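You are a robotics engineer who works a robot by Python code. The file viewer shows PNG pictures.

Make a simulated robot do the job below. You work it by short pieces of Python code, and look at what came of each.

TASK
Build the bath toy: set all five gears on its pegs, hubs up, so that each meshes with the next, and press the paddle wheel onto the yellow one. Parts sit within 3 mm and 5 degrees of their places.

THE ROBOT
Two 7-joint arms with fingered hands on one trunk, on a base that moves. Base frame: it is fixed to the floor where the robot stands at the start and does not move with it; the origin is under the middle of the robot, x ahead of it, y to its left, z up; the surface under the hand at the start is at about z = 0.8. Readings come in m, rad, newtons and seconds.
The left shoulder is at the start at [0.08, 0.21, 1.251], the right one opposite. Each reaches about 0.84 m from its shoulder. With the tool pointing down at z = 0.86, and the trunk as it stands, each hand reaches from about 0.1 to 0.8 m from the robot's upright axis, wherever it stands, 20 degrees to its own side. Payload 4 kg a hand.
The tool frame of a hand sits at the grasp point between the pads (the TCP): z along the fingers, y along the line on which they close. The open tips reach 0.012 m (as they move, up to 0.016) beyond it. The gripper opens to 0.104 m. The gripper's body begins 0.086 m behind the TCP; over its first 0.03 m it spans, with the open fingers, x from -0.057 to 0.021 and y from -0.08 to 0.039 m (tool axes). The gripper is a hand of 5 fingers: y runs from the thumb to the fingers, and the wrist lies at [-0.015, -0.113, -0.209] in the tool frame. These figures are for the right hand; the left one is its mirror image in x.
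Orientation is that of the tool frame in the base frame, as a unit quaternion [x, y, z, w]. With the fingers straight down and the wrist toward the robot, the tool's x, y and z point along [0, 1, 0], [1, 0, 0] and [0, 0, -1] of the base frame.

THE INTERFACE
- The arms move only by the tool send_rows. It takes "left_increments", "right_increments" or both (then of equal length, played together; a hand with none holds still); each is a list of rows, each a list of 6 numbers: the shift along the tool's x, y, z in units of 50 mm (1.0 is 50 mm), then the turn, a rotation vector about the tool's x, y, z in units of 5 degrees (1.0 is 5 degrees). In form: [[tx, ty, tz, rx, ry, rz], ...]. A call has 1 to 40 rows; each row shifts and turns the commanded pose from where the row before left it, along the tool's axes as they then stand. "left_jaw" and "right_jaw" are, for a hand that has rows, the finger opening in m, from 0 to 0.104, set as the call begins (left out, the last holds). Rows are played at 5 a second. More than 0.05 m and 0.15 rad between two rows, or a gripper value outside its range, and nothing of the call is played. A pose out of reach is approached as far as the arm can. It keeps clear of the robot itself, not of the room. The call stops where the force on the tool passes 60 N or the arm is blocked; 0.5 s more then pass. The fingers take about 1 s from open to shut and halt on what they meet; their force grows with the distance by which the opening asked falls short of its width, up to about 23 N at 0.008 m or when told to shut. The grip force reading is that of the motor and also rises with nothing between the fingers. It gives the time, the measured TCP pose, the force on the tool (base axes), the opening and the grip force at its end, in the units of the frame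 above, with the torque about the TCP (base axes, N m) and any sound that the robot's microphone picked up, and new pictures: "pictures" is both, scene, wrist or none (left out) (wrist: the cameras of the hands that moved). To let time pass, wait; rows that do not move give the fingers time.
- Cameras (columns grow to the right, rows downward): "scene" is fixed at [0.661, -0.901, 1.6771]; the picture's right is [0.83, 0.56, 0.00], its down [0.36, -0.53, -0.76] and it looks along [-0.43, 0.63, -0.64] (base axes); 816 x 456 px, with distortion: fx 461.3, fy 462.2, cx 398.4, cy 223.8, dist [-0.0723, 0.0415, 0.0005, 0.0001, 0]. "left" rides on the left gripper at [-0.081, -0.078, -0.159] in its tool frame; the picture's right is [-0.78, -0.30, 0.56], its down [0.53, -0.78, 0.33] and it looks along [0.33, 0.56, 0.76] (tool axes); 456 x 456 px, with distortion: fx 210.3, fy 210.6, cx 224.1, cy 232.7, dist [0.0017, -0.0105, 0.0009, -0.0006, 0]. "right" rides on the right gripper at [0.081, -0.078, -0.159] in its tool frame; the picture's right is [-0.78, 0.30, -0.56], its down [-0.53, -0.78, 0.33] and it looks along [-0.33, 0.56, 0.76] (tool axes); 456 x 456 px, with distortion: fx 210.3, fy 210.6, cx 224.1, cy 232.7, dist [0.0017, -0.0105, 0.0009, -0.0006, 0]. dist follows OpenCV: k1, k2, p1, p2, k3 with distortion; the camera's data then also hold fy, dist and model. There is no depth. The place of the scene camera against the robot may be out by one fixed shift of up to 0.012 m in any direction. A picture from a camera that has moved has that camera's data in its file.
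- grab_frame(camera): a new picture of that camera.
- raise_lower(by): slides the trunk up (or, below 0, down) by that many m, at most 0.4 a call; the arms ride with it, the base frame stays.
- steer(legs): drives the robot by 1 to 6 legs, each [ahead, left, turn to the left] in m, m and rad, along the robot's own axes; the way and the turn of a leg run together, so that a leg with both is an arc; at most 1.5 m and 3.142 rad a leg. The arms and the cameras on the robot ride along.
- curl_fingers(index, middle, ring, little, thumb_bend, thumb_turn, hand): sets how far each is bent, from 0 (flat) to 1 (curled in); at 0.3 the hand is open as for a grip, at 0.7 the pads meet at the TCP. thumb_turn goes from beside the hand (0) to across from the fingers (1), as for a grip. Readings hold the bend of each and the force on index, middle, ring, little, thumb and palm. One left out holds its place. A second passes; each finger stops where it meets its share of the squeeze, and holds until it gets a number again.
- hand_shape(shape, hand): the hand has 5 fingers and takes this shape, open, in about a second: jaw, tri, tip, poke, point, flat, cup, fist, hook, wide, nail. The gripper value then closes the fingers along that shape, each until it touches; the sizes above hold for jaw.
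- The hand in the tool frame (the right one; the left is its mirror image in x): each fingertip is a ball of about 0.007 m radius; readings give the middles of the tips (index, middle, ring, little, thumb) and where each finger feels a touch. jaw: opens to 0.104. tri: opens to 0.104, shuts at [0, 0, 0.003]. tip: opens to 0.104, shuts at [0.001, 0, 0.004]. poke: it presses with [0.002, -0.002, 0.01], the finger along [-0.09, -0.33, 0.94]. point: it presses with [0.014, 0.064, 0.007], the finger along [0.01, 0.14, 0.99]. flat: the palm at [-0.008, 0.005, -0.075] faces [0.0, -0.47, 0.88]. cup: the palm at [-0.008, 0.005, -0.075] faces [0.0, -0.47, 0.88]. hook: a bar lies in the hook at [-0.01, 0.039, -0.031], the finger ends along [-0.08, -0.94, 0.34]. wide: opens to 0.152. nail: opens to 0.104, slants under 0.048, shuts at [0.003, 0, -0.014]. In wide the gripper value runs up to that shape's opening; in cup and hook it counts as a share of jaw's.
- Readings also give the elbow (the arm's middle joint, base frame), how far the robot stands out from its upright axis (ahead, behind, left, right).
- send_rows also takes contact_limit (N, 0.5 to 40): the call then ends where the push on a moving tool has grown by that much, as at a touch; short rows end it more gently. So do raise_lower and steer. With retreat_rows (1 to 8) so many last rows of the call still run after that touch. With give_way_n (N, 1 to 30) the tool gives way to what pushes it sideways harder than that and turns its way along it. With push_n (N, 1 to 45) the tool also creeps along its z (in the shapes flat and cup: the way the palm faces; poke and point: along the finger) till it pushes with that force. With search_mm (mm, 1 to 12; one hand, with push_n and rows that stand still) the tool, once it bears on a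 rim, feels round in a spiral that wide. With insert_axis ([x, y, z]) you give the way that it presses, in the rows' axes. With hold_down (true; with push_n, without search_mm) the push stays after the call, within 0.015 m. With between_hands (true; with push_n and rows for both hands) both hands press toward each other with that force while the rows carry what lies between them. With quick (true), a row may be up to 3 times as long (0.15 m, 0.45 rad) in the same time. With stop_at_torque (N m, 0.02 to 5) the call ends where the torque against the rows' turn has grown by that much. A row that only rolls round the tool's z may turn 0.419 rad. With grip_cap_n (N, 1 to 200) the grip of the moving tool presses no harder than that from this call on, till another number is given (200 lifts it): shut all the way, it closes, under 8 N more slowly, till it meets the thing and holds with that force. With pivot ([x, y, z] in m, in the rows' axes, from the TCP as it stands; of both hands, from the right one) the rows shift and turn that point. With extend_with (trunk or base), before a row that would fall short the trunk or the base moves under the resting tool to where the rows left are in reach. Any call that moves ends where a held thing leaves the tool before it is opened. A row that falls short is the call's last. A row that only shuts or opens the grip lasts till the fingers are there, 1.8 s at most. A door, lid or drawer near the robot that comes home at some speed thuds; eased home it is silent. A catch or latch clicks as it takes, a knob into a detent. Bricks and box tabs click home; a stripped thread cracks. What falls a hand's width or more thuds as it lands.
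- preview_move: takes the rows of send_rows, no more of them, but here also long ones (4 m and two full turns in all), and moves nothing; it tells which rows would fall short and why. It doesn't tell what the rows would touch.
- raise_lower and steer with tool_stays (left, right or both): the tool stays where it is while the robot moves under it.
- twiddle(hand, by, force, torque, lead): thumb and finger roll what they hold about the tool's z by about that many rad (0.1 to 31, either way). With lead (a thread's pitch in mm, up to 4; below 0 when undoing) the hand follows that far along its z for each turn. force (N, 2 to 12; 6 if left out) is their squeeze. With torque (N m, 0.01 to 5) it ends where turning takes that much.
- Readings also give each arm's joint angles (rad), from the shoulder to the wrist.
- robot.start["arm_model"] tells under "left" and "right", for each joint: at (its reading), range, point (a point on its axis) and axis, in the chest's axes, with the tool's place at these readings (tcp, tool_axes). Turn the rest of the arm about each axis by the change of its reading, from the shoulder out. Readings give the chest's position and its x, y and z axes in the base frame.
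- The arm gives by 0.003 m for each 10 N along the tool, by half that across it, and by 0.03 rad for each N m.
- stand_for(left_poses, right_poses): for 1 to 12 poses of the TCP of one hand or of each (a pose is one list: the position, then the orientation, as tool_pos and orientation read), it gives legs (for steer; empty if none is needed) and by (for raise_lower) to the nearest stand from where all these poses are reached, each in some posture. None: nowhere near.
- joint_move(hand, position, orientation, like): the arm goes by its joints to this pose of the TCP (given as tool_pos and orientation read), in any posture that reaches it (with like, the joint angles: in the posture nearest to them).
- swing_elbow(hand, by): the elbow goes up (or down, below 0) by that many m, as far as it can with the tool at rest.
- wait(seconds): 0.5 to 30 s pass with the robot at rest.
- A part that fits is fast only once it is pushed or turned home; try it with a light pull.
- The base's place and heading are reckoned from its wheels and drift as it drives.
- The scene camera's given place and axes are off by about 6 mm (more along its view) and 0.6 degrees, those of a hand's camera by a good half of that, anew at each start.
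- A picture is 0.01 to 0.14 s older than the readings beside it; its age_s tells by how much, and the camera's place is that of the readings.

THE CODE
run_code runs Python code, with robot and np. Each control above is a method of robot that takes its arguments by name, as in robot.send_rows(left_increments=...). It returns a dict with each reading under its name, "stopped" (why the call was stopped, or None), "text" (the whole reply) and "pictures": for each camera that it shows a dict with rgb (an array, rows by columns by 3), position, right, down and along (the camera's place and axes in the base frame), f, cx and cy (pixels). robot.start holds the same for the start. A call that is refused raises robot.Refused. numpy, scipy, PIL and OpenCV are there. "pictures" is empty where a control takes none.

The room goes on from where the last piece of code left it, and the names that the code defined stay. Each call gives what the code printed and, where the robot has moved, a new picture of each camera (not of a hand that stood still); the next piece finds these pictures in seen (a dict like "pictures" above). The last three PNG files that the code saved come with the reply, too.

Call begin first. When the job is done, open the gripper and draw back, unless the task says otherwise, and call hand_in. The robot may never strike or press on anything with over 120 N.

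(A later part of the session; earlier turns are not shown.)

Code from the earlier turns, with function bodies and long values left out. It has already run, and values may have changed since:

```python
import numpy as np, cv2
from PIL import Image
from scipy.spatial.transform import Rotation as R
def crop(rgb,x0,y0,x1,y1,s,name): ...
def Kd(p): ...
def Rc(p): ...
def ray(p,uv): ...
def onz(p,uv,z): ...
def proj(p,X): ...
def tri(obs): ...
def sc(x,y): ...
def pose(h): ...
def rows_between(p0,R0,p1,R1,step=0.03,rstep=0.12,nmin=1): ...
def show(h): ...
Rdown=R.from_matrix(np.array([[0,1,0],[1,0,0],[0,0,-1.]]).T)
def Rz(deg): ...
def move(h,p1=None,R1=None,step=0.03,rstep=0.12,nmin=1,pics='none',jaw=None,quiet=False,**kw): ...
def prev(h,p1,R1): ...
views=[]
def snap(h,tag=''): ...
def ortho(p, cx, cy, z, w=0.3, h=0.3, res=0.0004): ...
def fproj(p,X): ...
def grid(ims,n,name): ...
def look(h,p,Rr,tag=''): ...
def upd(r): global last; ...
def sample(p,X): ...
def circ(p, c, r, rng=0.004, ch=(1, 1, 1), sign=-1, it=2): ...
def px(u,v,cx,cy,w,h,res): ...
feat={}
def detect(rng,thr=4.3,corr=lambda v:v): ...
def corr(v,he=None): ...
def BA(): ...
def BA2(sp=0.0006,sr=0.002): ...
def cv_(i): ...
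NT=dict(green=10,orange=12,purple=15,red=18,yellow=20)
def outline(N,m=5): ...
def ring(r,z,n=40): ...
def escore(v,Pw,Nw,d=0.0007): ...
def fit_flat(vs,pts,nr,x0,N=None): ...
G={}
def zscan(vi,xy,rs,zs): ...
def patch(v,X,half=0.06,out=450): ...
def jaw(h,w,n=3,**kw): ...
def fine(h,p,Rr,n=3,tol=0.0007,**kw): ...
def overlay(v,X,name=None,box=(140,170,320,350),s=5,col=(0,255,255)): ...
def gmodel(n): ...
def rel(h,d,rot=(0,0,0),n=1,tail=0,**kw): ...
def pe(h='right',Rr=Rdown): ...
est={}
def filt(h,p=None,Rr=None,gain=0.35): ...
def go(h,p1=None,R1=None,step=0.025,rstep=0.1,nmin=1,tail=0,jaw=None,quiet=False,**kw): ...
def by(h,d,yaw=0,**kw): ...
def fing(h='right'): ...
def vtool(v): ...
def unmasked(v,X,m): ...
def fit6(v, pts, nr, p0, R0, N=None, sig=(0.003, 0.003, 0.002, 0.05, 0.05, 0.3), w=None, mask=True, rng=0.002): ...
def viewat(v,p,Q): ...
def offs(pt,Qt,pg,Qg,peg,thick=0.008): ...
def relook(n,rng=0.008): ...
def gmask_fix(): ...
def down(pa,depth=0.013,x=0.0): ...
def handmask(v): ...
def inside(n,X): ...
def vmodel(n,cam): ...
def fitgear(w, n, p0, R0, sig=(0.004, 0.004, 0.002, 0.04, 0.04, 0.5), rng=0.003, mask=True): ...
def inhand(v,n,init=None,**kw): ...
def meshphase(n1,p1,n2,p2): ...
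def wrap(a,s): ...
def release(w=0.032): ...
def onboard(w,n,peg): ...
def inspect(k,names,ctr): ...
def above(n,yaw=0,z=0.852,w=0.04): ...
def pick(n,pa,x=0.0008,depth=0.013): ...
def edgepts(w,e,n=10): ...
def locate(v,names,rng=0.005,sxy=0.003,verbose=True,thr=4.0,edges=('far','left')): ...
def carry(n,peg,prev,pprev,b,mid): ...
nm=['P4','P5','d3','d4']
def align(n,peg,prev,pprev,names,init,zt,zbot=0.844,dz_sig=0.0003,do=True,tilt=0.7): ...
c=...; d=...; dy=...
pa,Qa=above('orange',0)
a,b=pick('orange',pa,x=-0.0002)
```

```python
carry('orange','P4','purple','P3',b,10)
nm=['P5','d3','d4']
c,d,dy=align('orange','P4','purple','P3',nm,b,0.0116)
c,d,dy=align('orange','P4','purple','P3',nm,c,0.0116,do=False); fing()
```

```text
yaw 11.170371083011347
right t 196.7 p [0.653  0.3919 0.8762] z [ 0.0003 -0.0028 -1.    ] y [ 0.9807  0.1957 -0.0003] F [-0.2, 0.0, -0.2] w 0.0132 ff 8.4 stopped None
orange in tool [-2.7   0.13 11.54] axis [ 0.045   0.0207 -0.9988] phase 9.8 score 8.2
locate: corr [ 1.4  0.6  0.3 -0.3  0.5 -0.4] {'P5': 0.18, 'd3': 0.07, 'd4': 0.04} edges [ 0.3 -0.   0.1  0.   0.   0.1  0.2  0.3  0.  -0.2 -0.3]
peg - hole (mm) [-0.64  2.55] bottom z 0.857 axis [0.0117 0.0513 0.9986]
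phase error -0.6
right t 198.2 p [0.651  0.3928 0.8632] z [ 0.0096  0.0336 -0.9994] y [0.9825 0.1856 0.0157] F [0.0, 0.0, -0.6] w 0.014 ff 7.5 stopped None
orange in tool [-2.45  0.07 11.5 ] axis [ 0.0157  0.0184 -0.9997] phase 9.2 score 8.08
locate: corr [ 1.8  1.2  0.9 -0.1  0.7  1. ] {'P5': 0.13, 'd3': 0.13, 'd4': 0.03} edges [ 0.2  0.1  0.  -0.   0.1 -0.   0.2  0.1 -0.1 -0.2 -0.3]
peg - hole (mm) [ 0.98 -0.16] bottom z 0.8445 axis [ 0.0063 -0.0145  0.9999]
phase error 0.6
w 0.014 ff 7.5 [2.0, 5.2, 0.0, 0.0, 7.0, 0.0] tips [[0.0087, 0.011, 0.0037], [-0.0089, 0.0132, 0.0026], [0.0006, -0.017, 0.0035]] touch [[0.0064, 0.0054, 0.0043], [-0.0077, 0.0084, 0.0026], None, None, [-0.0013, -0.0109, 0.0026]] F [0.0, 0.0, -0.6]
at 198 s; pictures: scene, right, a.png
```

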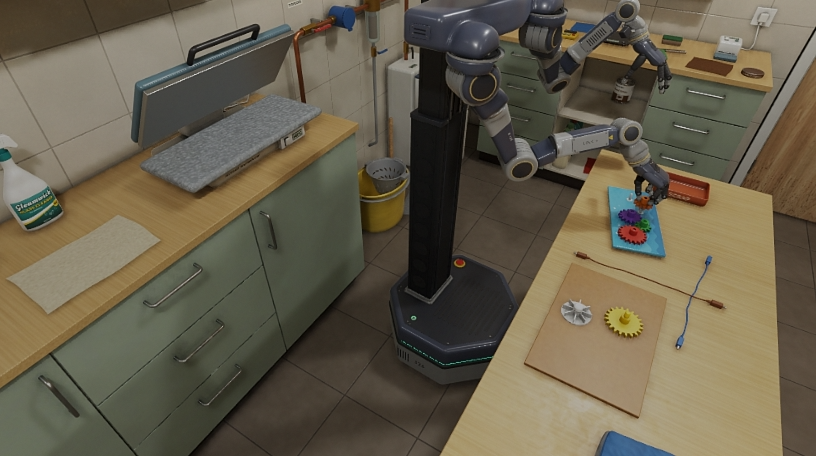

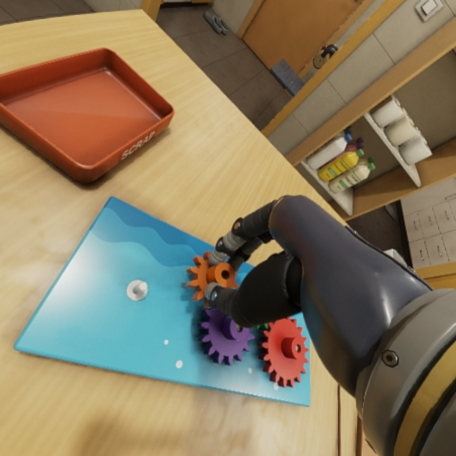

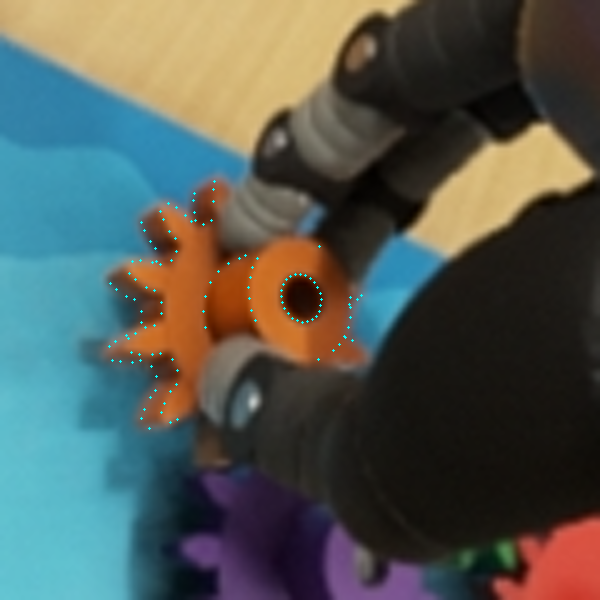

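```python
by('right',(d[0],d[1],0),yaw=dy,tail=1,quiet=True)
r=by('right',(0,0,-0.028),step=0.0015,contact_limit=3.5); fing()
c,d,dy=align('orange','P4','purple','P3',nm,c,0.0114,do=False)
```

```text
right t 203.2 p [0.6531 0.3943 0.8384] z [ 0.0082  0.0321 -0.9995] y [0.9806 0.1954 0.0143] F [0.0, -2.4, -0.4] w 0.0144 ff 9.2 stopped stopped in row 19 (right hand): the force on the tool changed by as much as was asked; the commanded pose now lies on the row's line, as far along as the tool got
w 0.0144 ff 9.2 [1.6, 6.3, 0.0, 0.1, 7.6, 0.0] tips [[0.009, 0.0103, 0.0041], [-0.0093, 0.0107, 0.0037], [0.0006, -0.017, 0.0035]] touch [[0.0059, 0.0058, 0.0038], [-0.0077, 0.0081, 0.0032], None, None, [-0.0012, -0.0115, 0.0032]] F [0.0, -2.4, -0.4]
orange in tool [-3.18 -0.68 11.3 ] axis [ 0.0353  0.0108 -0.9993] phase 9.0 score 7.76
locate: corr [ 1.6  0.4 -0.1 -0.  -0.  -0.6] {'P5': 0.05, 'd3': 0.07, 'd4': 0.07} edges [ 0.3  0.1  0.  -0.1  0.   0.3  0.1 -0.1 -0.2 -0.3]
peg - hole (mm) [-0.43  0.23] bottom z 0.8189 axis [-0.0045  0.0047  1.    ]
phase error 0.3
at 203 s; pictures: scene, right, a.png
```

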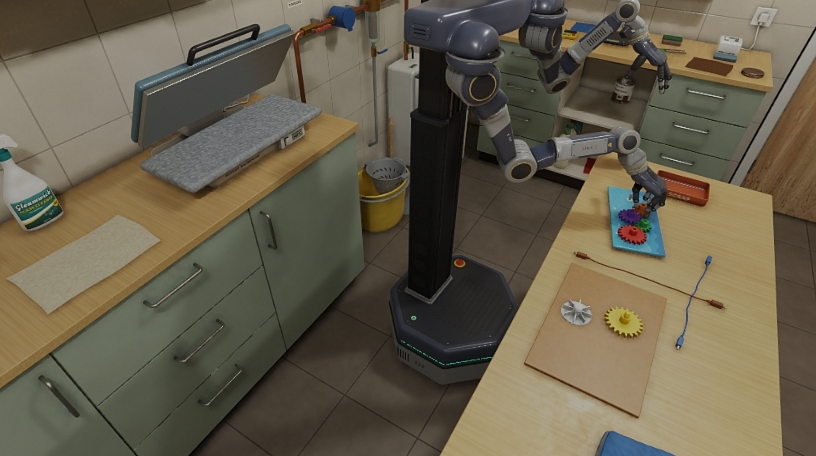

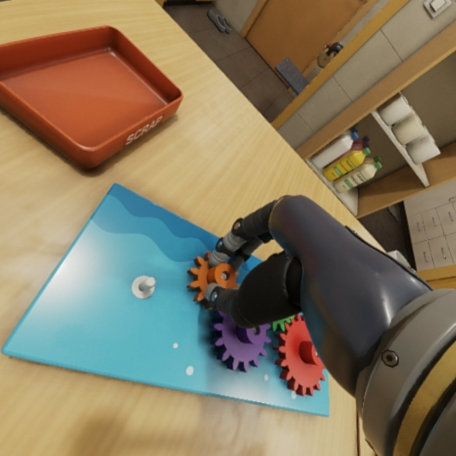

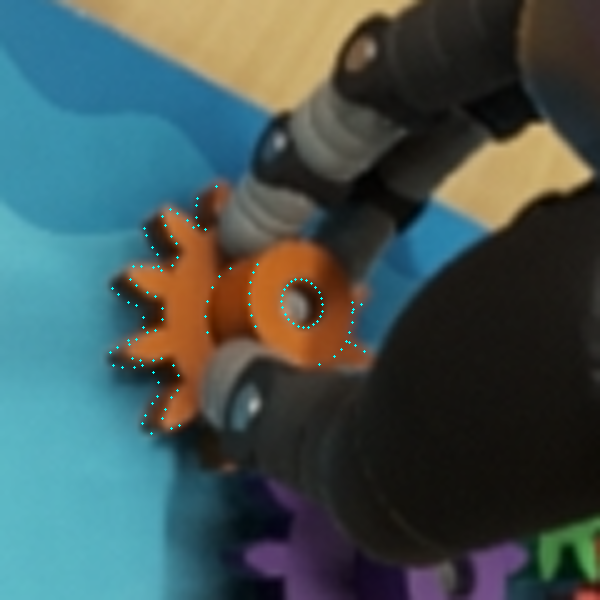

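```python
release(0.033)
go('right',(0.69,0.37,0.905),Rz(5)*Rdown,tail=3)
w=inspect((2,4),nm+['d2'],(0.64,0.38))
print(meshphase('orange','P4','yellow','P5'),G['yellow'])
```

```text
w 0.0329 ff 0.1 [0.1, 0.1, 0.0, 0.0, 0.0, 0.0] tips [[0.0094, 0.023, 0.0036], [-0.0093, 0.0239, 0.0036], [-0.0001, -0.024, 0.0028]] touch [[0.0059, 0.0058, 0.0038], [-0.0077, 0.0081, 0.0032], None, None, [-0.0012, -0.0115, 0.0032]] F [0.5, 0.3, -0.3]
right t 207.7 p [0.6904 0.3714 0.9047] z [-0.0017  0.007  -1.    ] y [ 0.9963  0.0862 -0.0011] F [-0.1, 0.0, -0.7] w 0.0329 ff 0.0 stopped None
locate: corr [ 0.7  0.3 -0.2 -1.   0.3  3.2] {'P5': 0.2, 'd3': 0.06, 'd4': 0.06} edges [ 1.   0.6  0.2  0.1 -0.   0.   0.  -0.1 -0.  -0.1]
purple off peg [ 0.3 -0.6  6.4] axis [-0.0043 -0.01    0.9999] phase -3.7 score 7.88
orange off peg [0.3 0.  7.5] axis [-0.0159 -0.0009  0.9999] phase -8.6 score 8.42
purple orange mesh error deg -0.1
10.264624759137064 [715.5181 -61.7544 819.2923   2.4863]
at 208 s; pictures: scene, right, b.png, a.png
```

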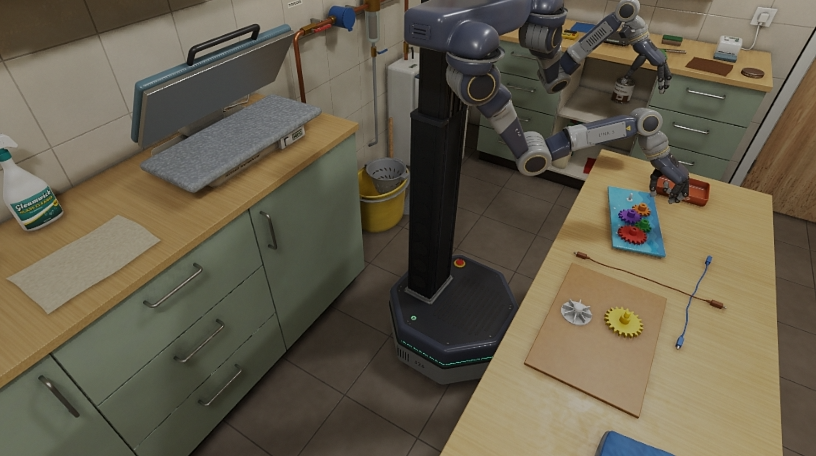

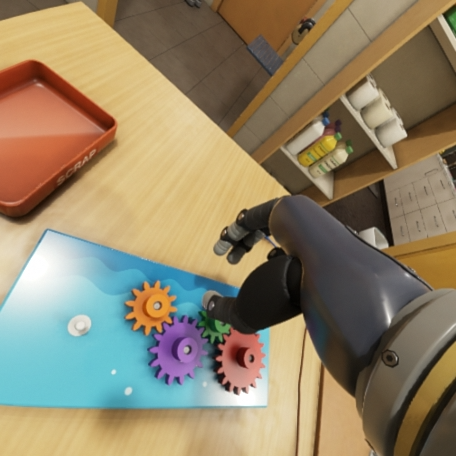

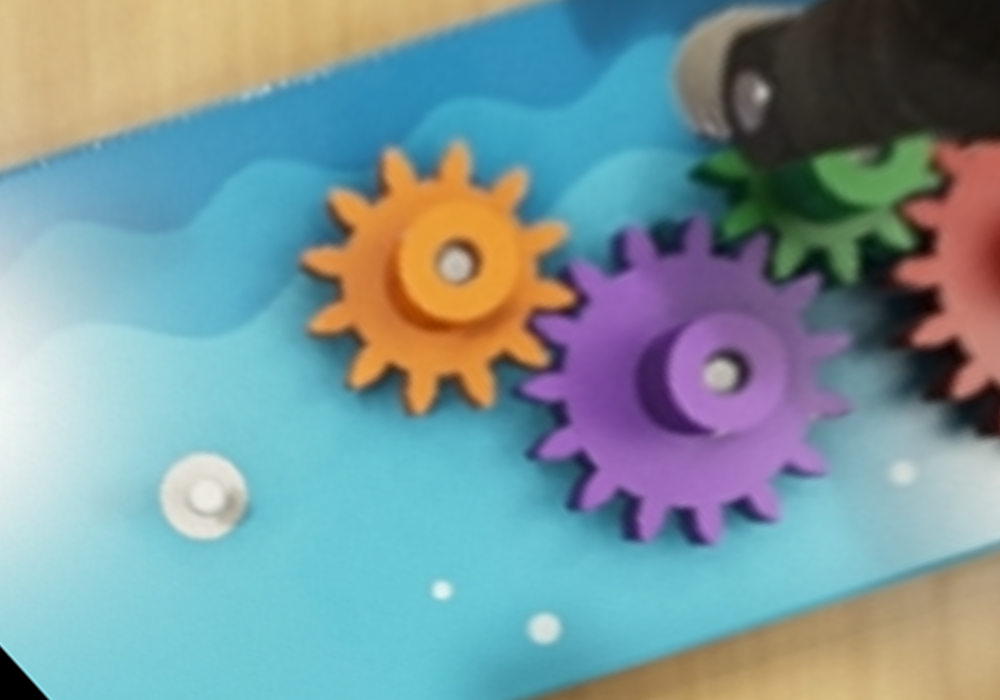

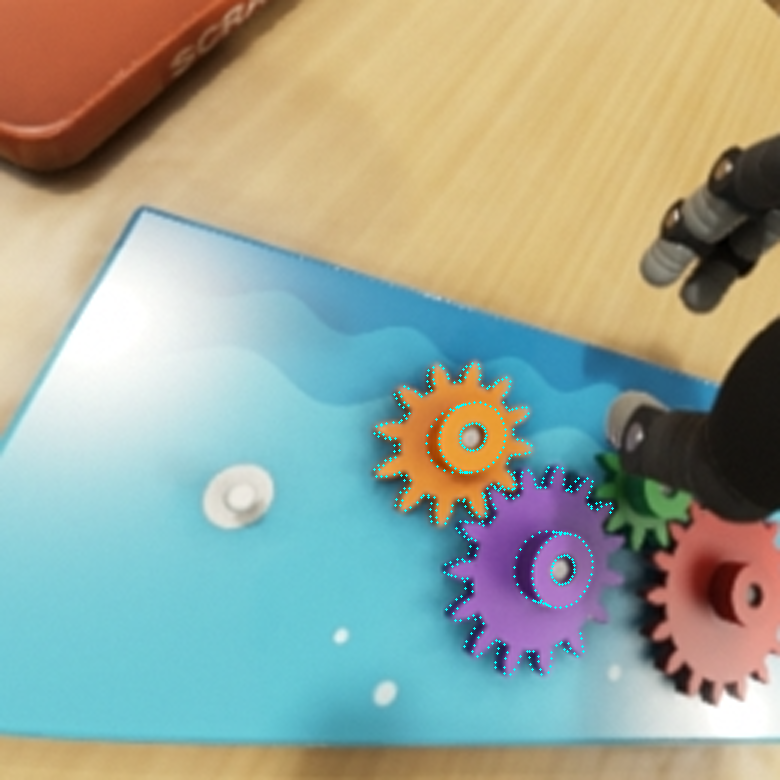

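```python
pa,Qa=above('yellow',10,z=0.856)
assert np.linalg.norm(pa[:2])<0.005
a,b=pick('yellow',pa,x=0.0002)
```

```text
right t 213.1 p [ 0.7144 -0.0636  0.8539] z [-0.0026 -0.0031 -1.    ] y [ 0.9854  0.1705 -0.0031] F [-0.4, 0.2, 0.5] w 0.0393 ff 0.1 stopped None
yellow in tool [ 0.3  0.3 34.9] expected [ 1.7  1.5 35.1] score 8.21
[714.5843 -63.3244 818.9703   2.4918]
right t 215.9 p [ 0.7127 -0.0618  0.8339] z [-0.0026 -0.0031 -1.    ] y [ 0.9854  0.1705 -0.0031] F [0.3, -0.4, -0.1] w 0.0393 ff 0.1 stopped None
w 0.0169 ff 3.3 [2.5, 2.0, 0.0, 0.0, 3.7, 0.1] tips [[0.0093, 0.017, 0.0037], [-0.0077, 0.0152, 0.0037], [0.0001, -0.0146, 0.0025]] touch [[0.0064, 0.0114, 0.0038], [-0.0048, 0.0094, 0.0042], None, None, [0.0019, -0.0091, 0.0019]] F [0.0, -0.6, 0.8]
w 0.0168 ff 9.3 [5.0, 3.2, 0.0, 0.0, 7.9, 0.0] tips [[0.0093, 0.017, 0.0037], [-0.0091, 0.0136, 0.0031], [-0.0002, -0.0136, 0.0021]] touch [[0.0067, 0.0114, 0.0038], [-0.0065, 0.0098, 0.0027], None, None, [0.0008, -0.0084, 0.0024]] F [-1.0, 0.6, 0.8]
w 0.0158 ff 12.6 [7.6, 5.8, 0.0, 0.1, 12.3, 0.0] tips [[0.0094, 0.0142, 0.0043], [-0.0097, 0.0133, 0.0033], [0.0006, -0.0133, 0.0013]] touch [[0.0071, 0.0111, 0.0039], [-0.006, 0.0092, 0.0028], None, None, [0.0011, -0.0085, 0.0026]] F [0.2, 0.7, 0.0]
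yellow in tool [ 0.19  2.87 13.82] axis [ 0.0018  0.0051 -1.    ] phase 6.6 score 8.02
right t 222.6 p [ 0.7124 -0.0611  0.8688] z [-0.0026 -0.0031 -1.    ] y [ 0.9854  0.1705 -0.0031] F [0.3, 0.7, 0.6] w 0.0142 ff 10.2 stopped None
w 0.0142 ff 10.2 [6.4, 4.0, 0.1, 0.0, 9.2, 0.0] tips [[0.0094, 0.0142, 0.0043], [-0.0095, 0.0135, 0.0041], [0.0001, -0.0137, 0.0034]] touch [[0.0068, 0.0116, 0.0043], [-0.0062, 0.0098, 0.0041], None, None, [0.0008, -0.0088, 0.0027]] F [0.3, 0.7, 0.6]
yellow in tool [ 0.1   2.98 14.6 ] axis [-0.0039  0.0023 -1.    ] phase 6.6 score 7.26
at 223 s; pictures: scene, right, a.png
```

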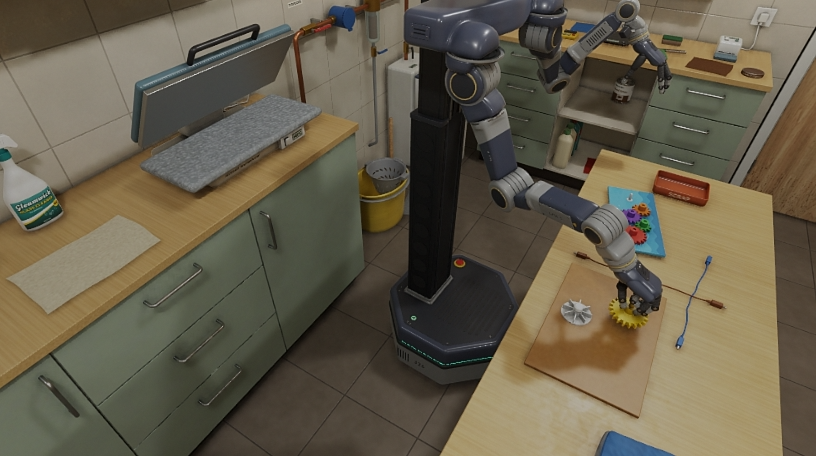

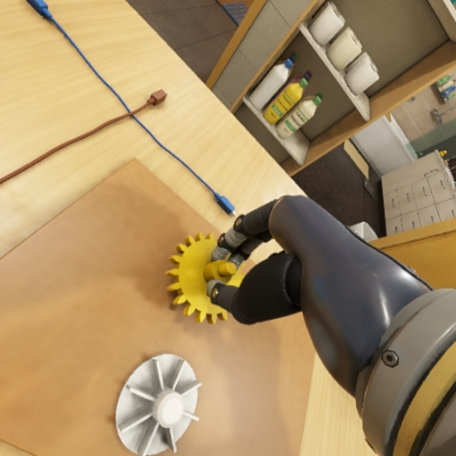

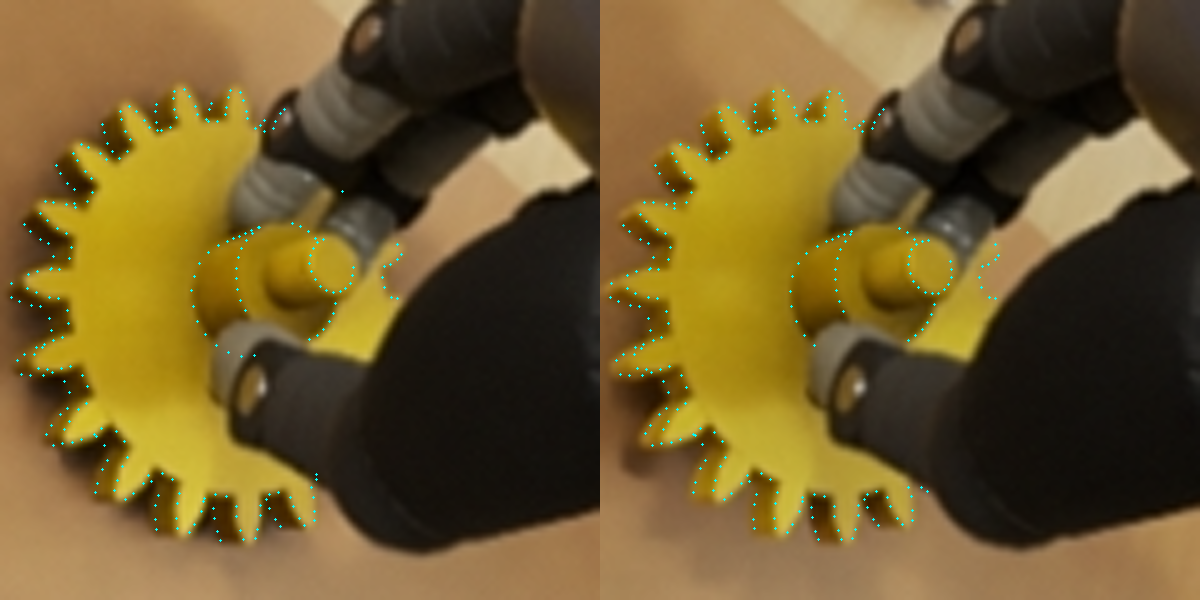

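```python
carry('yellow','P5','orange','P4',b,42)
nm=['d3','d4']
c,d,dy=align('yellow','P5','orange','P4',nm,b,0.0145,do=False); fing()
```

```text
yaw 39.649487468482874
right t 229.9 p [0.6087 0.4372 0.8766] z [ 0.0027  0.001  -1.    ] y [0.7678 0.6407 0.0027] F [-0.4, 0.4, -0.4] w 0.0153 ff 11.2 stopped None
yellow in tool [ 0.81  2.61 14.36] axis [-0.0184  0.0091 -0.9998] phase 7.8 score 7.86
locate: corr [-0.3 -1.   0.2  0.1 -2.1 -1.7] {'d3': 0.2, 'd4': 0.13} edges [-0.4 -0.1 -0.7  0.6  0.4  0.2  0.2  0.   0.  -0.1 -0.  -0.1]
peg - hole (mm) [1.14 0.57] bottom z 0.8545 axis [ 0.014  -0.0094  0.9999]
phase error -1.3
w 0.0153 ff 11.2 [6.8, 4.2, 0.0, 0.0, 9.8, 0.1] tips [[0.0083, 0.0147, 0.0035], [-0.0078, 0.0141, 0.0037], [0.0002, -0.0145, 0.0034]] touch [[0.007, 0.0114, 0.0039], [-0.0052, 0.0099, 0.0032], None, None, [0.0007, -0.0092, 0.0025]] F [-0.4, 0.4, -0.4]
at 230 s; pictures: scene, right, a.png
```

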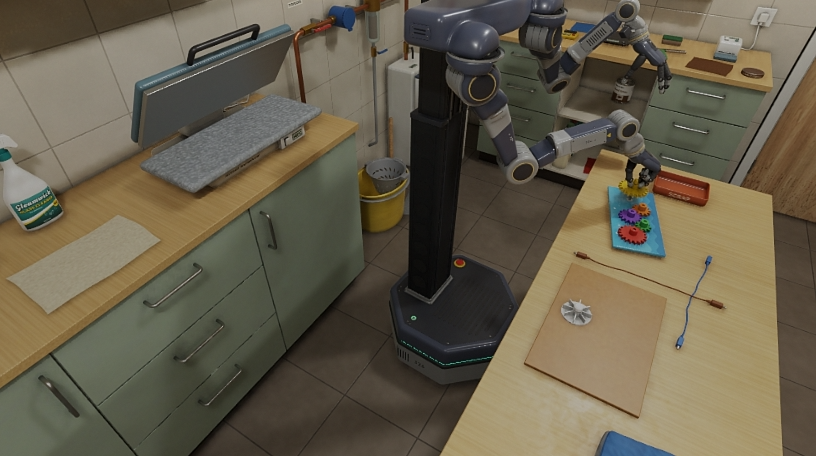

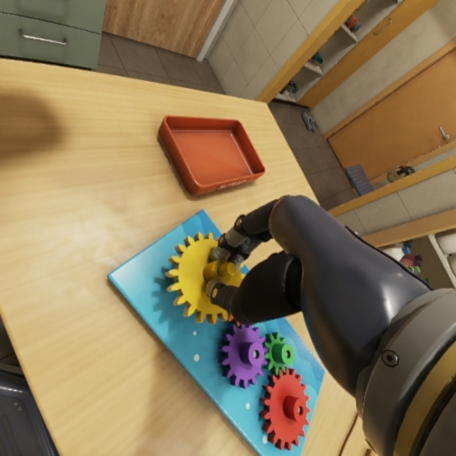

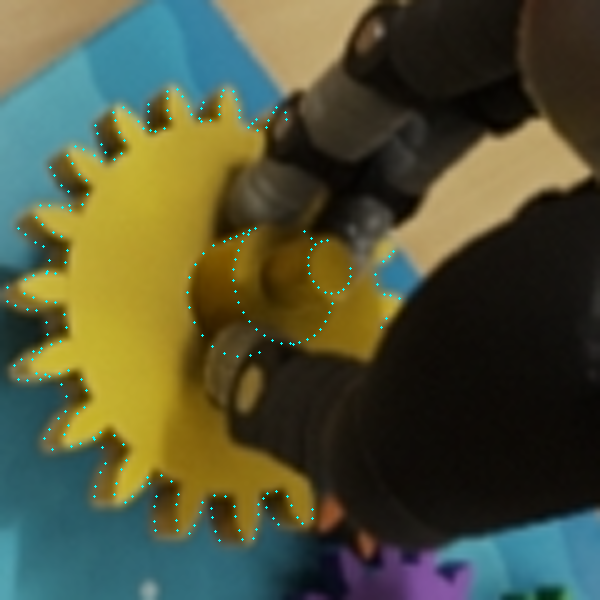

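```python
nm=['d2','d3','d4']
c,d,dy=align('yellow','P5','orange','P4',nm,c,0.0145,tilt=0.4)
c,d,dy=align('yellow','P5','orange','P4',nm,c,0.0145,do=False)
if np.linalg.norm(d[:2])<0.0015 and abs(dy)<2:
    by('right',(d[0],d[1],0),yaw=dy,tail=1,quiet=True)
    r=by('right',(0,0,-0.028),step=0.0015,contact_limit=3.5); fing()
    c,d,dy=align('yellow','P5','orange','P4',nm,c,0.0143,do=False)
```

```text
yellow in tool [ 0.8   2.61 14.34] axis [-0.0165  0.0098 -0.9998] phase 7.8 score 8.11
locate: corr [-0.3 -1.   0.1  0.2 -2.4 -0.5] {'d2': 0.04, 'd3': 0.25, 'd4': 0.13} edges [-0.5 -0.2 -0.6  0.6  0.4  0.3  0.1  0.   0.1 -0.1  0.  -0.1]
peg - hole (mm) [1.13 0.61] bottom z 0.8544 axis [ 0.0131 -0.0076  0.9999]
phase error -1.3
right t 231.3 p [0.6064 0.4383 0.8645] z [ 0.0081 -0.0017 -1.    ] y [0.783  0.6219 0.0053] F [0.1, -0.3, -1.0] w 0.0155 ff 12.0 stopped None
yellow in tool [ 0.92  2.77 14.33] axis [-0.0218  0.0083 -0.9997] phase 8.2 score 8.09
locate: corr [ 2.3 -0.5  0.2 -1.  -0.8  1.8] {'d2': 0.11, 'd3': 0.24, 'd4': 0.18} edges [-0.2  0.5  0.3  0.1  0.1  0.1  0.1  0.  -0.1 -0.  -0.1]
peg - hole (mm) [ 0.71 -1.15] bottom z 0.8424 axis [ 0.0112 -0.0092  0.9999]
phase error -0.5
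right t 236.4 p [0.6093 0.4375 0.841 ] z [ 0.0072 -0.0035 -1.    ] y [0.7875 0.6163 0.0035] F [0.4, 0.8, 0.1] w 0.0152 ff 13.2 stopped stopped in row 19 (right hand): the force on the tool changed by as much as was asked; the commanded pose now lies on the row's line, as far along as the tool got
w 0.0152 ff 13.2 [8.4, 4.7, 0.1, 0.0, 10.8, 0.0] tips [[0.0074, 0.0149, 0.0031], [-0.0078, 0.0127, 0.0035], [0.0002, -0.0145, 0.0034]] touch [[0.0075, 0.0107, 0.0036], [-0.0048, 0.0091, 0.0039], None, None, [0.0011, -0.0094, 0.0033]] F [0.4, 0.8, 0.1]
yellow in tool [ 0.74  2.34 14.18] axis [-0.0179  0.0036 -0.9998] phase 8.1 score 8.18
locate: corr [ 0.8 -0.1 -0.4  0.3 -1.1  0.6] {'d2': 0.07, 'd3': 0.18, 'd4': 0.03} edges [-0.4  0.4  0.2  0.2  0.1  0.1  0.1  0.1  0.   0.  -0.1]
peg - hole (mm) [-0.53 -0.27] bottom z 0.8185 axis [ 0.0055 -0.0087  0.9999]
phase error 0.1
at 236 s; pictures: scene, right, a.png
```

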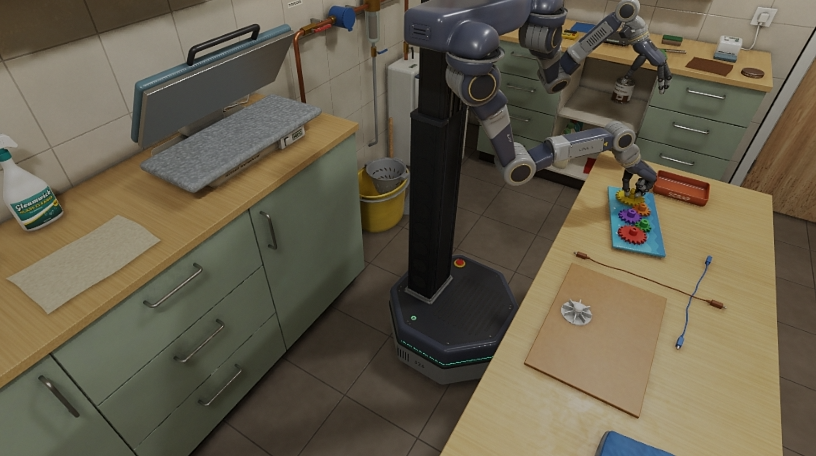

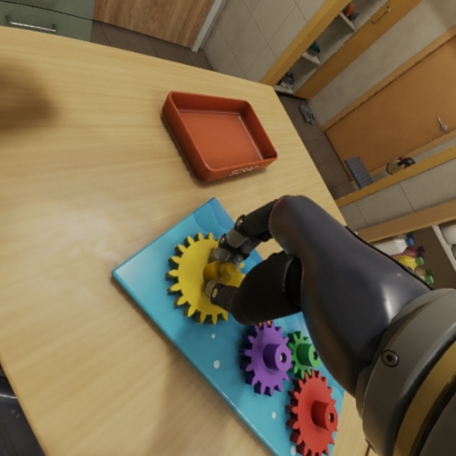

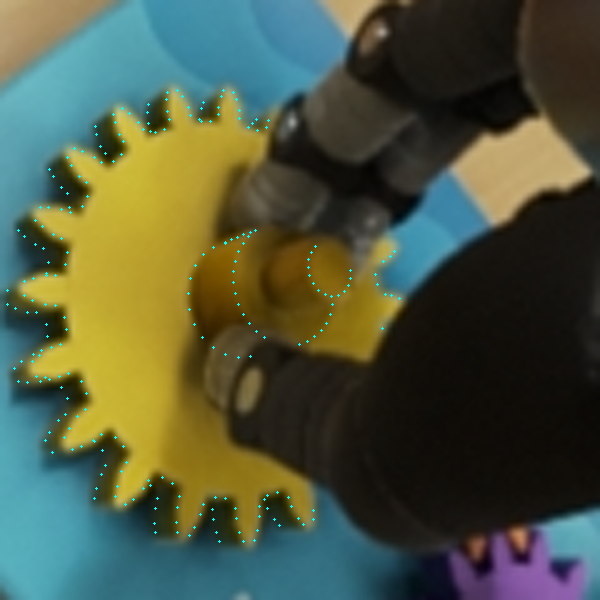

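```python
release(0.034)
go('right',(0.67,0.40,0.915),Rz(10)*Rdown,tail=3)
w=inspect((3,5),nm,(0.63,0.40))
wv=[]
go('right',(0.62,0.0,0.92),Rdown,quiet=True)
for p_,Rr in [((0.66,-0.15,0.885),Rdown),((0.62,-0.06,0.90),R.from_euler('y',-20,degrees=True)*Rz(30)*Rdown),((0.59,-0.16,0.885),Rz(-10)*Rdown)]:
    go('right',p_,Rr,tail=3); wv.append(snap('right','wheel'))
grid([patch(corr(v),[0.6124,-0.0937,0.822],0.045) for v in wv]+[patch(cv_(i),[0.6124,-0.0937,0.822],0.045) for i in (6,9,11)],3,'c.png')
```

```text
w 0.0346 ff 0.0 [0.0, 0.0, 0.1, 0.0, 0.0, 0.0] tips [[0.0093, 0.0241, 0.0036], [-0.0089, 0.0243, 0.0042], [-0.0001, -0.0253, 0.0032]] touch [[0.0075, 0.0107, 0.0036], [-0.0048, 0.0091, 0.0039], None, None, [0.0011, -0.0094, 0.0033]] F [0.3, -0.8, -0.4]
right t 241.4 p [0.668  0.3991 0.9146] z [ 0.0013  0.0015 -1.    ] y [0.9841 0.1776 0.0015] F [0.4, 0.8, -0.3] w 0.0346 ff 0.0 stopped None
locate: corr [ 1.1  0.5 -0.1 -0.5 -0.3  1.6] {'d3': 0.11, 'd4': 0.13} edges [ 0.3  0.1  0.1 -0.1 -0.1 -0.  -0.1 -0.2 -0.1 -0.1 -0.1  0.1  0.3  0.3  0. ]
orange off peg [ 0.4 -0.3  7.6] axis [-0.006  0.     1.   ] phase -8.8 score 7.74
yellow off peg [-0.2 -0.4  6.4] axis [-0.0229  0.0052  0.9997] phase -7.8 score 8.97
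orange yellow mesh error deg 0.2
right t 247.5 p [ 0.659  -0.1519  0.8854] z [ 0.0028  0.     -1.    ] y [1.     0.0028 0.0028] F [-0.2, -0.1, 0.0] w 0.0346 ff 0.0 stopped None
right t 249.6 p [ 0.6197 -0.0601  0.899 ] z [ 0.3394 -0.0078 -0.9406] y [0.817  0.498  0.2907] F [0.5, 0.0, -0.5] w 0.0346 ff 0.1 stopped None
right t 251.9 p [ 0.5894 -0.1594  0.8848] z [-0.0013  0.0015 -1.    ] y [ 0.9844 -0.176  -0.0015] F [-0.1, 0.4, -0.4] w 0.0346 ff 0.1 stopped None
at 252 s; pictures: scene, right, b.png, a.png, c.png
```

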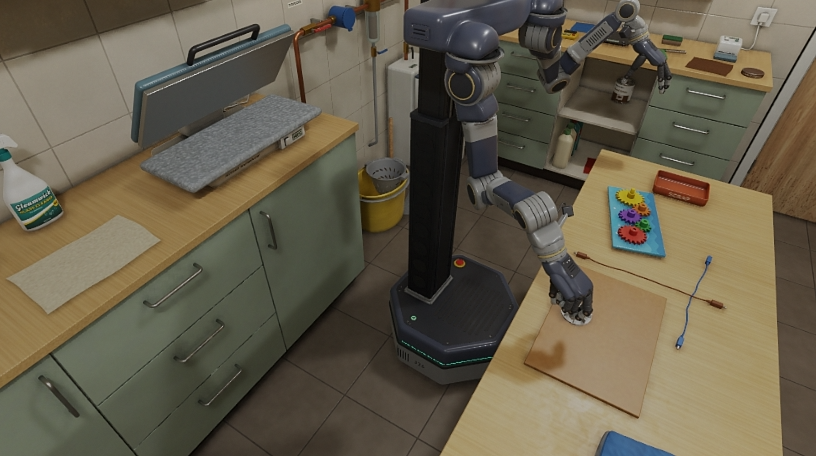

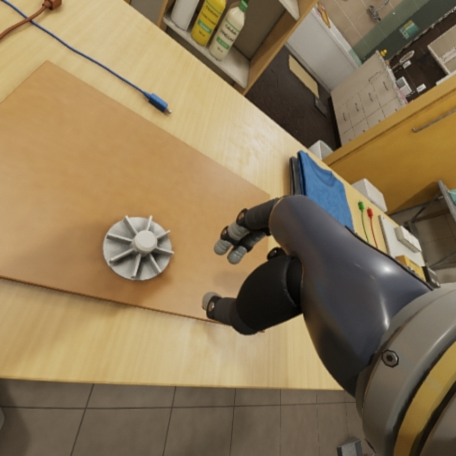

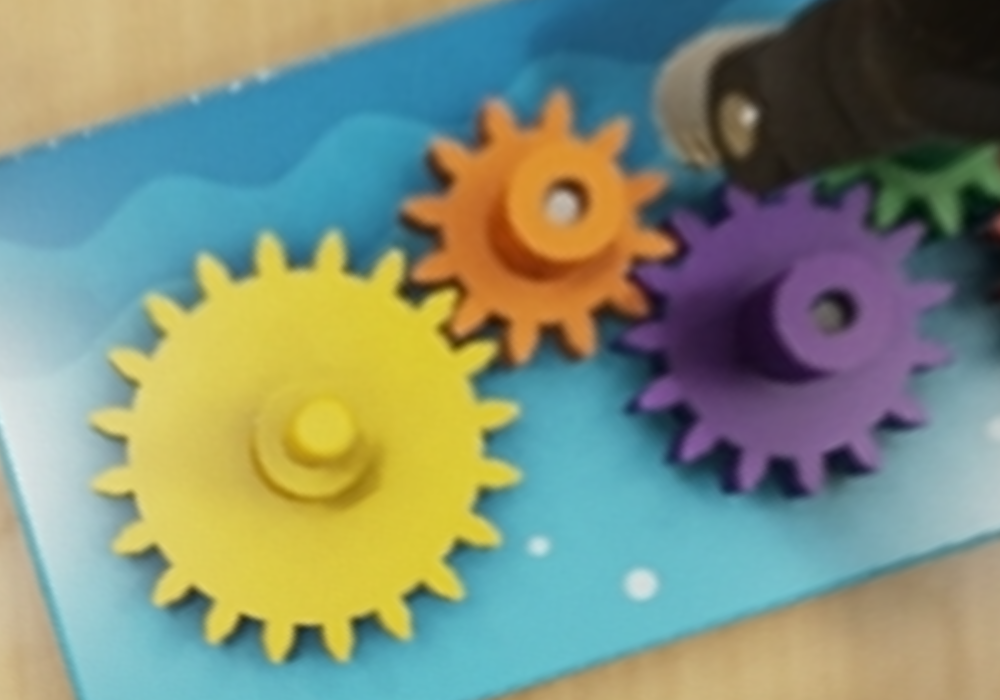

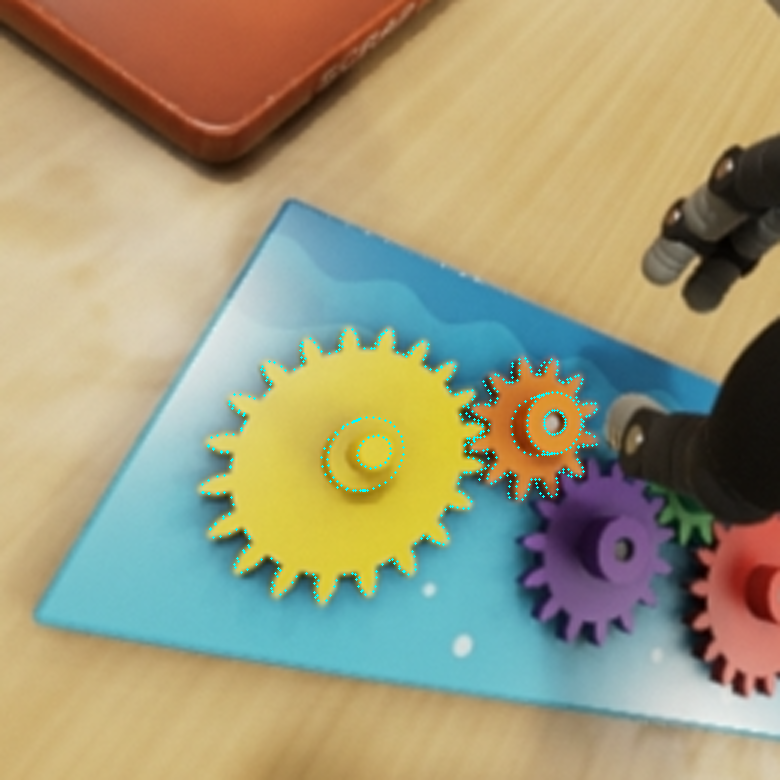

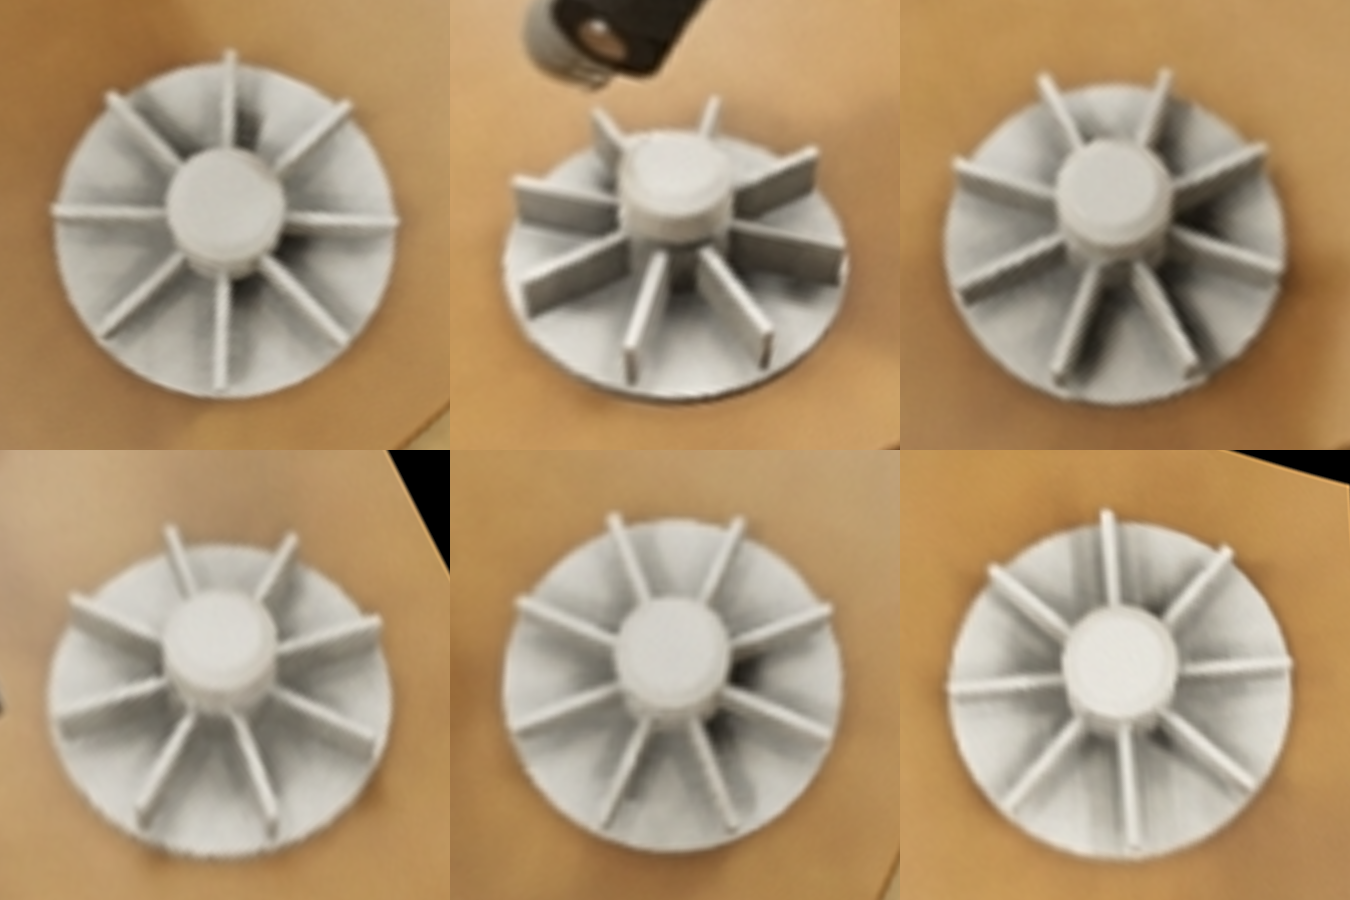

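```python
WV=[corr(v) for v in wv]+[cv_(i) for i in (6,9,10,11)]
x,s=fit_flat(WV,*ring(0.035,0,72),[0.6124,-0.0937,0.8135]); print('disc',x,s)
wc=x[:3]/1000
def vanes(z,hw=0.001):
    P_=[];N_=[]
    for k in range(8):
        a=k*np.pi/4; u=np.array([np.cos(a),np.sin(a),0]); n=np.array([-u[1],u[0],0])
        for r_ in np.linspace(0.015,0.032,6):
            for sg in(1,-1): P_.append(u*r_+sg*hw*n+[0,0,z]); N_.append(sg*n)
    return np.array(P_),np.array(N_)
def ridge(v,ph,z):
    P_,N_=vanes(z,0); Q=Rz(ph); P_=Q.apply(P_)+[wc[0],wc[1],0]; N_=Q.apply(N_)
    return (sample(v,P_)[0]-sample(v,P_+N_*0.002)[0]).mean()
sc2=sorted([(np.mean([ridge(v,ph,z) for v in WV]),ph,z) for ph in np.arange(-4,6,0.5) for z in np.arange(0.818,0.834,0.0005)])[::-1]
print(np.array(sc2[:4])); wph,wz=sc2[0][1:]
X=np.r_[Rz(wph).apply(vanes(wz)[0]),ring(0.035,wc[2],60)[0],ring(0.0115,0.835,30)[0],ring(0.0095,0.837,30)[0]]+[wc[0],wc[1],0]
ims=[]
for v in WV[:3]:
    u=fproj(v,wc+[0,0,0.008])[0].astype(int); ims.append(overlay(v,X,box=(u[0]-50,u[1]-50,u[0]+50,u[1]+50),s=5,col=(255,0,0)))
grid(ims,3,'a.png')
```

```text
disc [613.192  -94.3949 812.8148  -0.4309] 8.570963859558105
[[41.0768  5.5     0.8255]
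 [41.0676  5.      0.8255]
 [40.8019  5.      0.825 ]
 [40.7339  5.5     0.825 ]]
at 252 s; pictures: a.png
```

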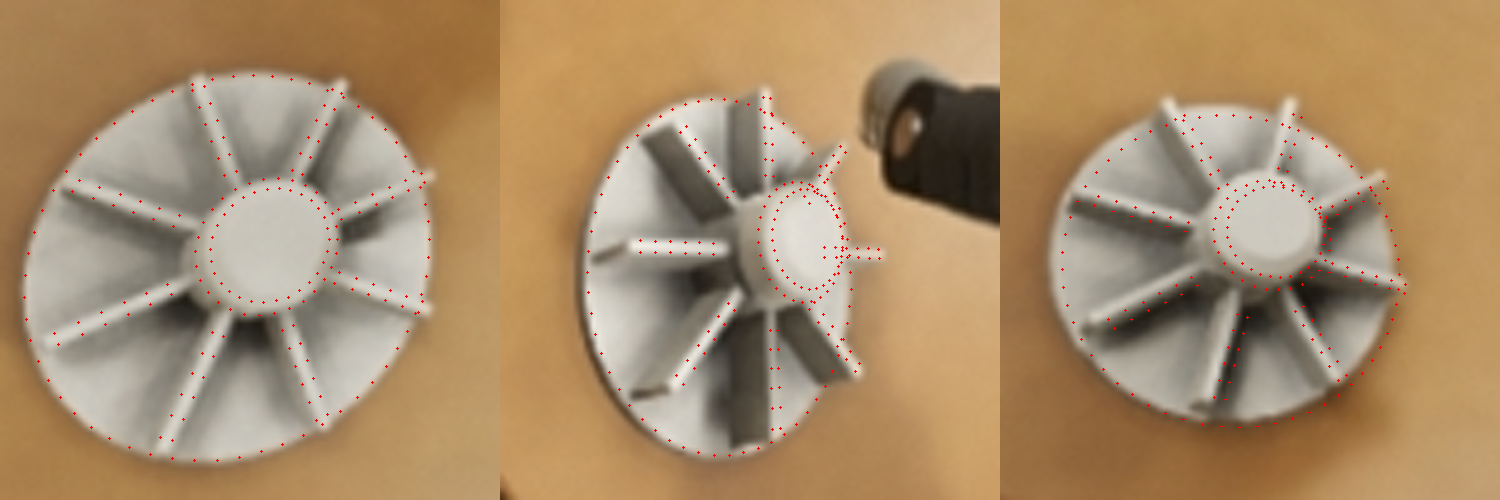

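```python
def w_inside(X):
    r=np.hypot(X[...,0],X[...,1]); a=np.arctan2(X[...,1],X[...,0]); a=(a+np.pi/8)%(np.pi/4)-np.pi/8; z=X[...,2]
    return ((r<0.0348)&(z<0)&(z>-0.002))|((r<0.0338)&(np.abs(r*np.sin(a))<0.0008)&(z>0)&(z<0.012))|((r<0.0112)&(z>0)&(z<0.0225))
def wmodel(cam):
    # origin: top of the disc
    ca=np.arctan2(cam[1],cam[0])
    p,n=ring(0.035,0,120); near=n@np.array([np.cos(ca),np.sin(ca),0])>0
    L=[(p[~near],n[~near],1.5),(p[near]-[0,0,0.002],n[near],1.5),(*vanes(0.0122),1.0)]
    p,n=ring(0.0115,0.0222,36); far=n@np.array([np.cos(ca),np.sin(ca),0])<0.2; L.append((p[far],n[far],0.5))
    P_=np.concatenate([l[0] for l in L]); N_=np.concatenate([l[1] for l in L]); W=np.concatenate([np.full(len(l[0]),l[2]) for l in L])
    d=cam-P_; d/=np.linalg.norm(d,axis=1,keepdims=True); t=np.arange(0.0007,0.045,0.0003)
    ok=~w_inside(P_[:,None]+d[:,None]*t[None,:,None]).any(1)
    return P_[ok],N_[ok],W[ok]
HM={'m':None}
_hm=handmask
def handmask(v): return HM['m'] if HM['m'] is not None else _hm(v)
def fitwheel(w,p,Q,sig,rng=0.003,mask=True):
    for k in range(2):
        P_,N_,W=wmodel(Q.inv().apply(w['position']-p))
        p,Q,s,X=fit6(w,P_,N_,p,Q,None,sig=sig,w=W,rng=rng if k==0 else 0,mask=mask)
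    return p,Q,s,X
Rw=Rz(27.5)*Rdown
xy=np.array([0.6126,-0.0942])-Rw.apply([0,0.0015,0])[:2]
go('right',(*xy,0.895),Rw,jaw=0.036,quiet=True)
v=snap('right'); 
go('right',(*xy,0.856),Rw,step=0.012,tail=3)
HM['m']=_hm([u for u in views if u['tag']=='above yellow'][-1])
v=snap('right'); vt=vtool(v)
p0=v['R'].inv().apply(np.array([0.6126,-0.0942,0.813])-v['tcp'])
pa,Qa,s,X=fitwheel(vt,p0,v['R'].inv()*Rz(5.2),(0.004,0.004,0.001,0.01,0.01,0.1)); print(pa*1000,p0*1000,s,np.degrees((v['R']*Qa).as_rotvec()))
overlay(vt,X,'a.png',box=(150,215,280,345),s=6,col=(255,0,0));
```

```text
right t 255.1 p [ 0.6126 -0.0939  0.8558] z [ 0.0055  0.0013 -1.    ] y [0.8863 0.463  0.0055] F [-0.1, -1.1, -0.2] w 0.036 ff 0.0 stopped None
[-0.3397  0.771  40.9885] [-0.2082 -0.3741 42.7989] 8.355428834150365 [ 0.408  -0.0238  5.3162]
at 255 s; pictures: scene, right, a.png
```

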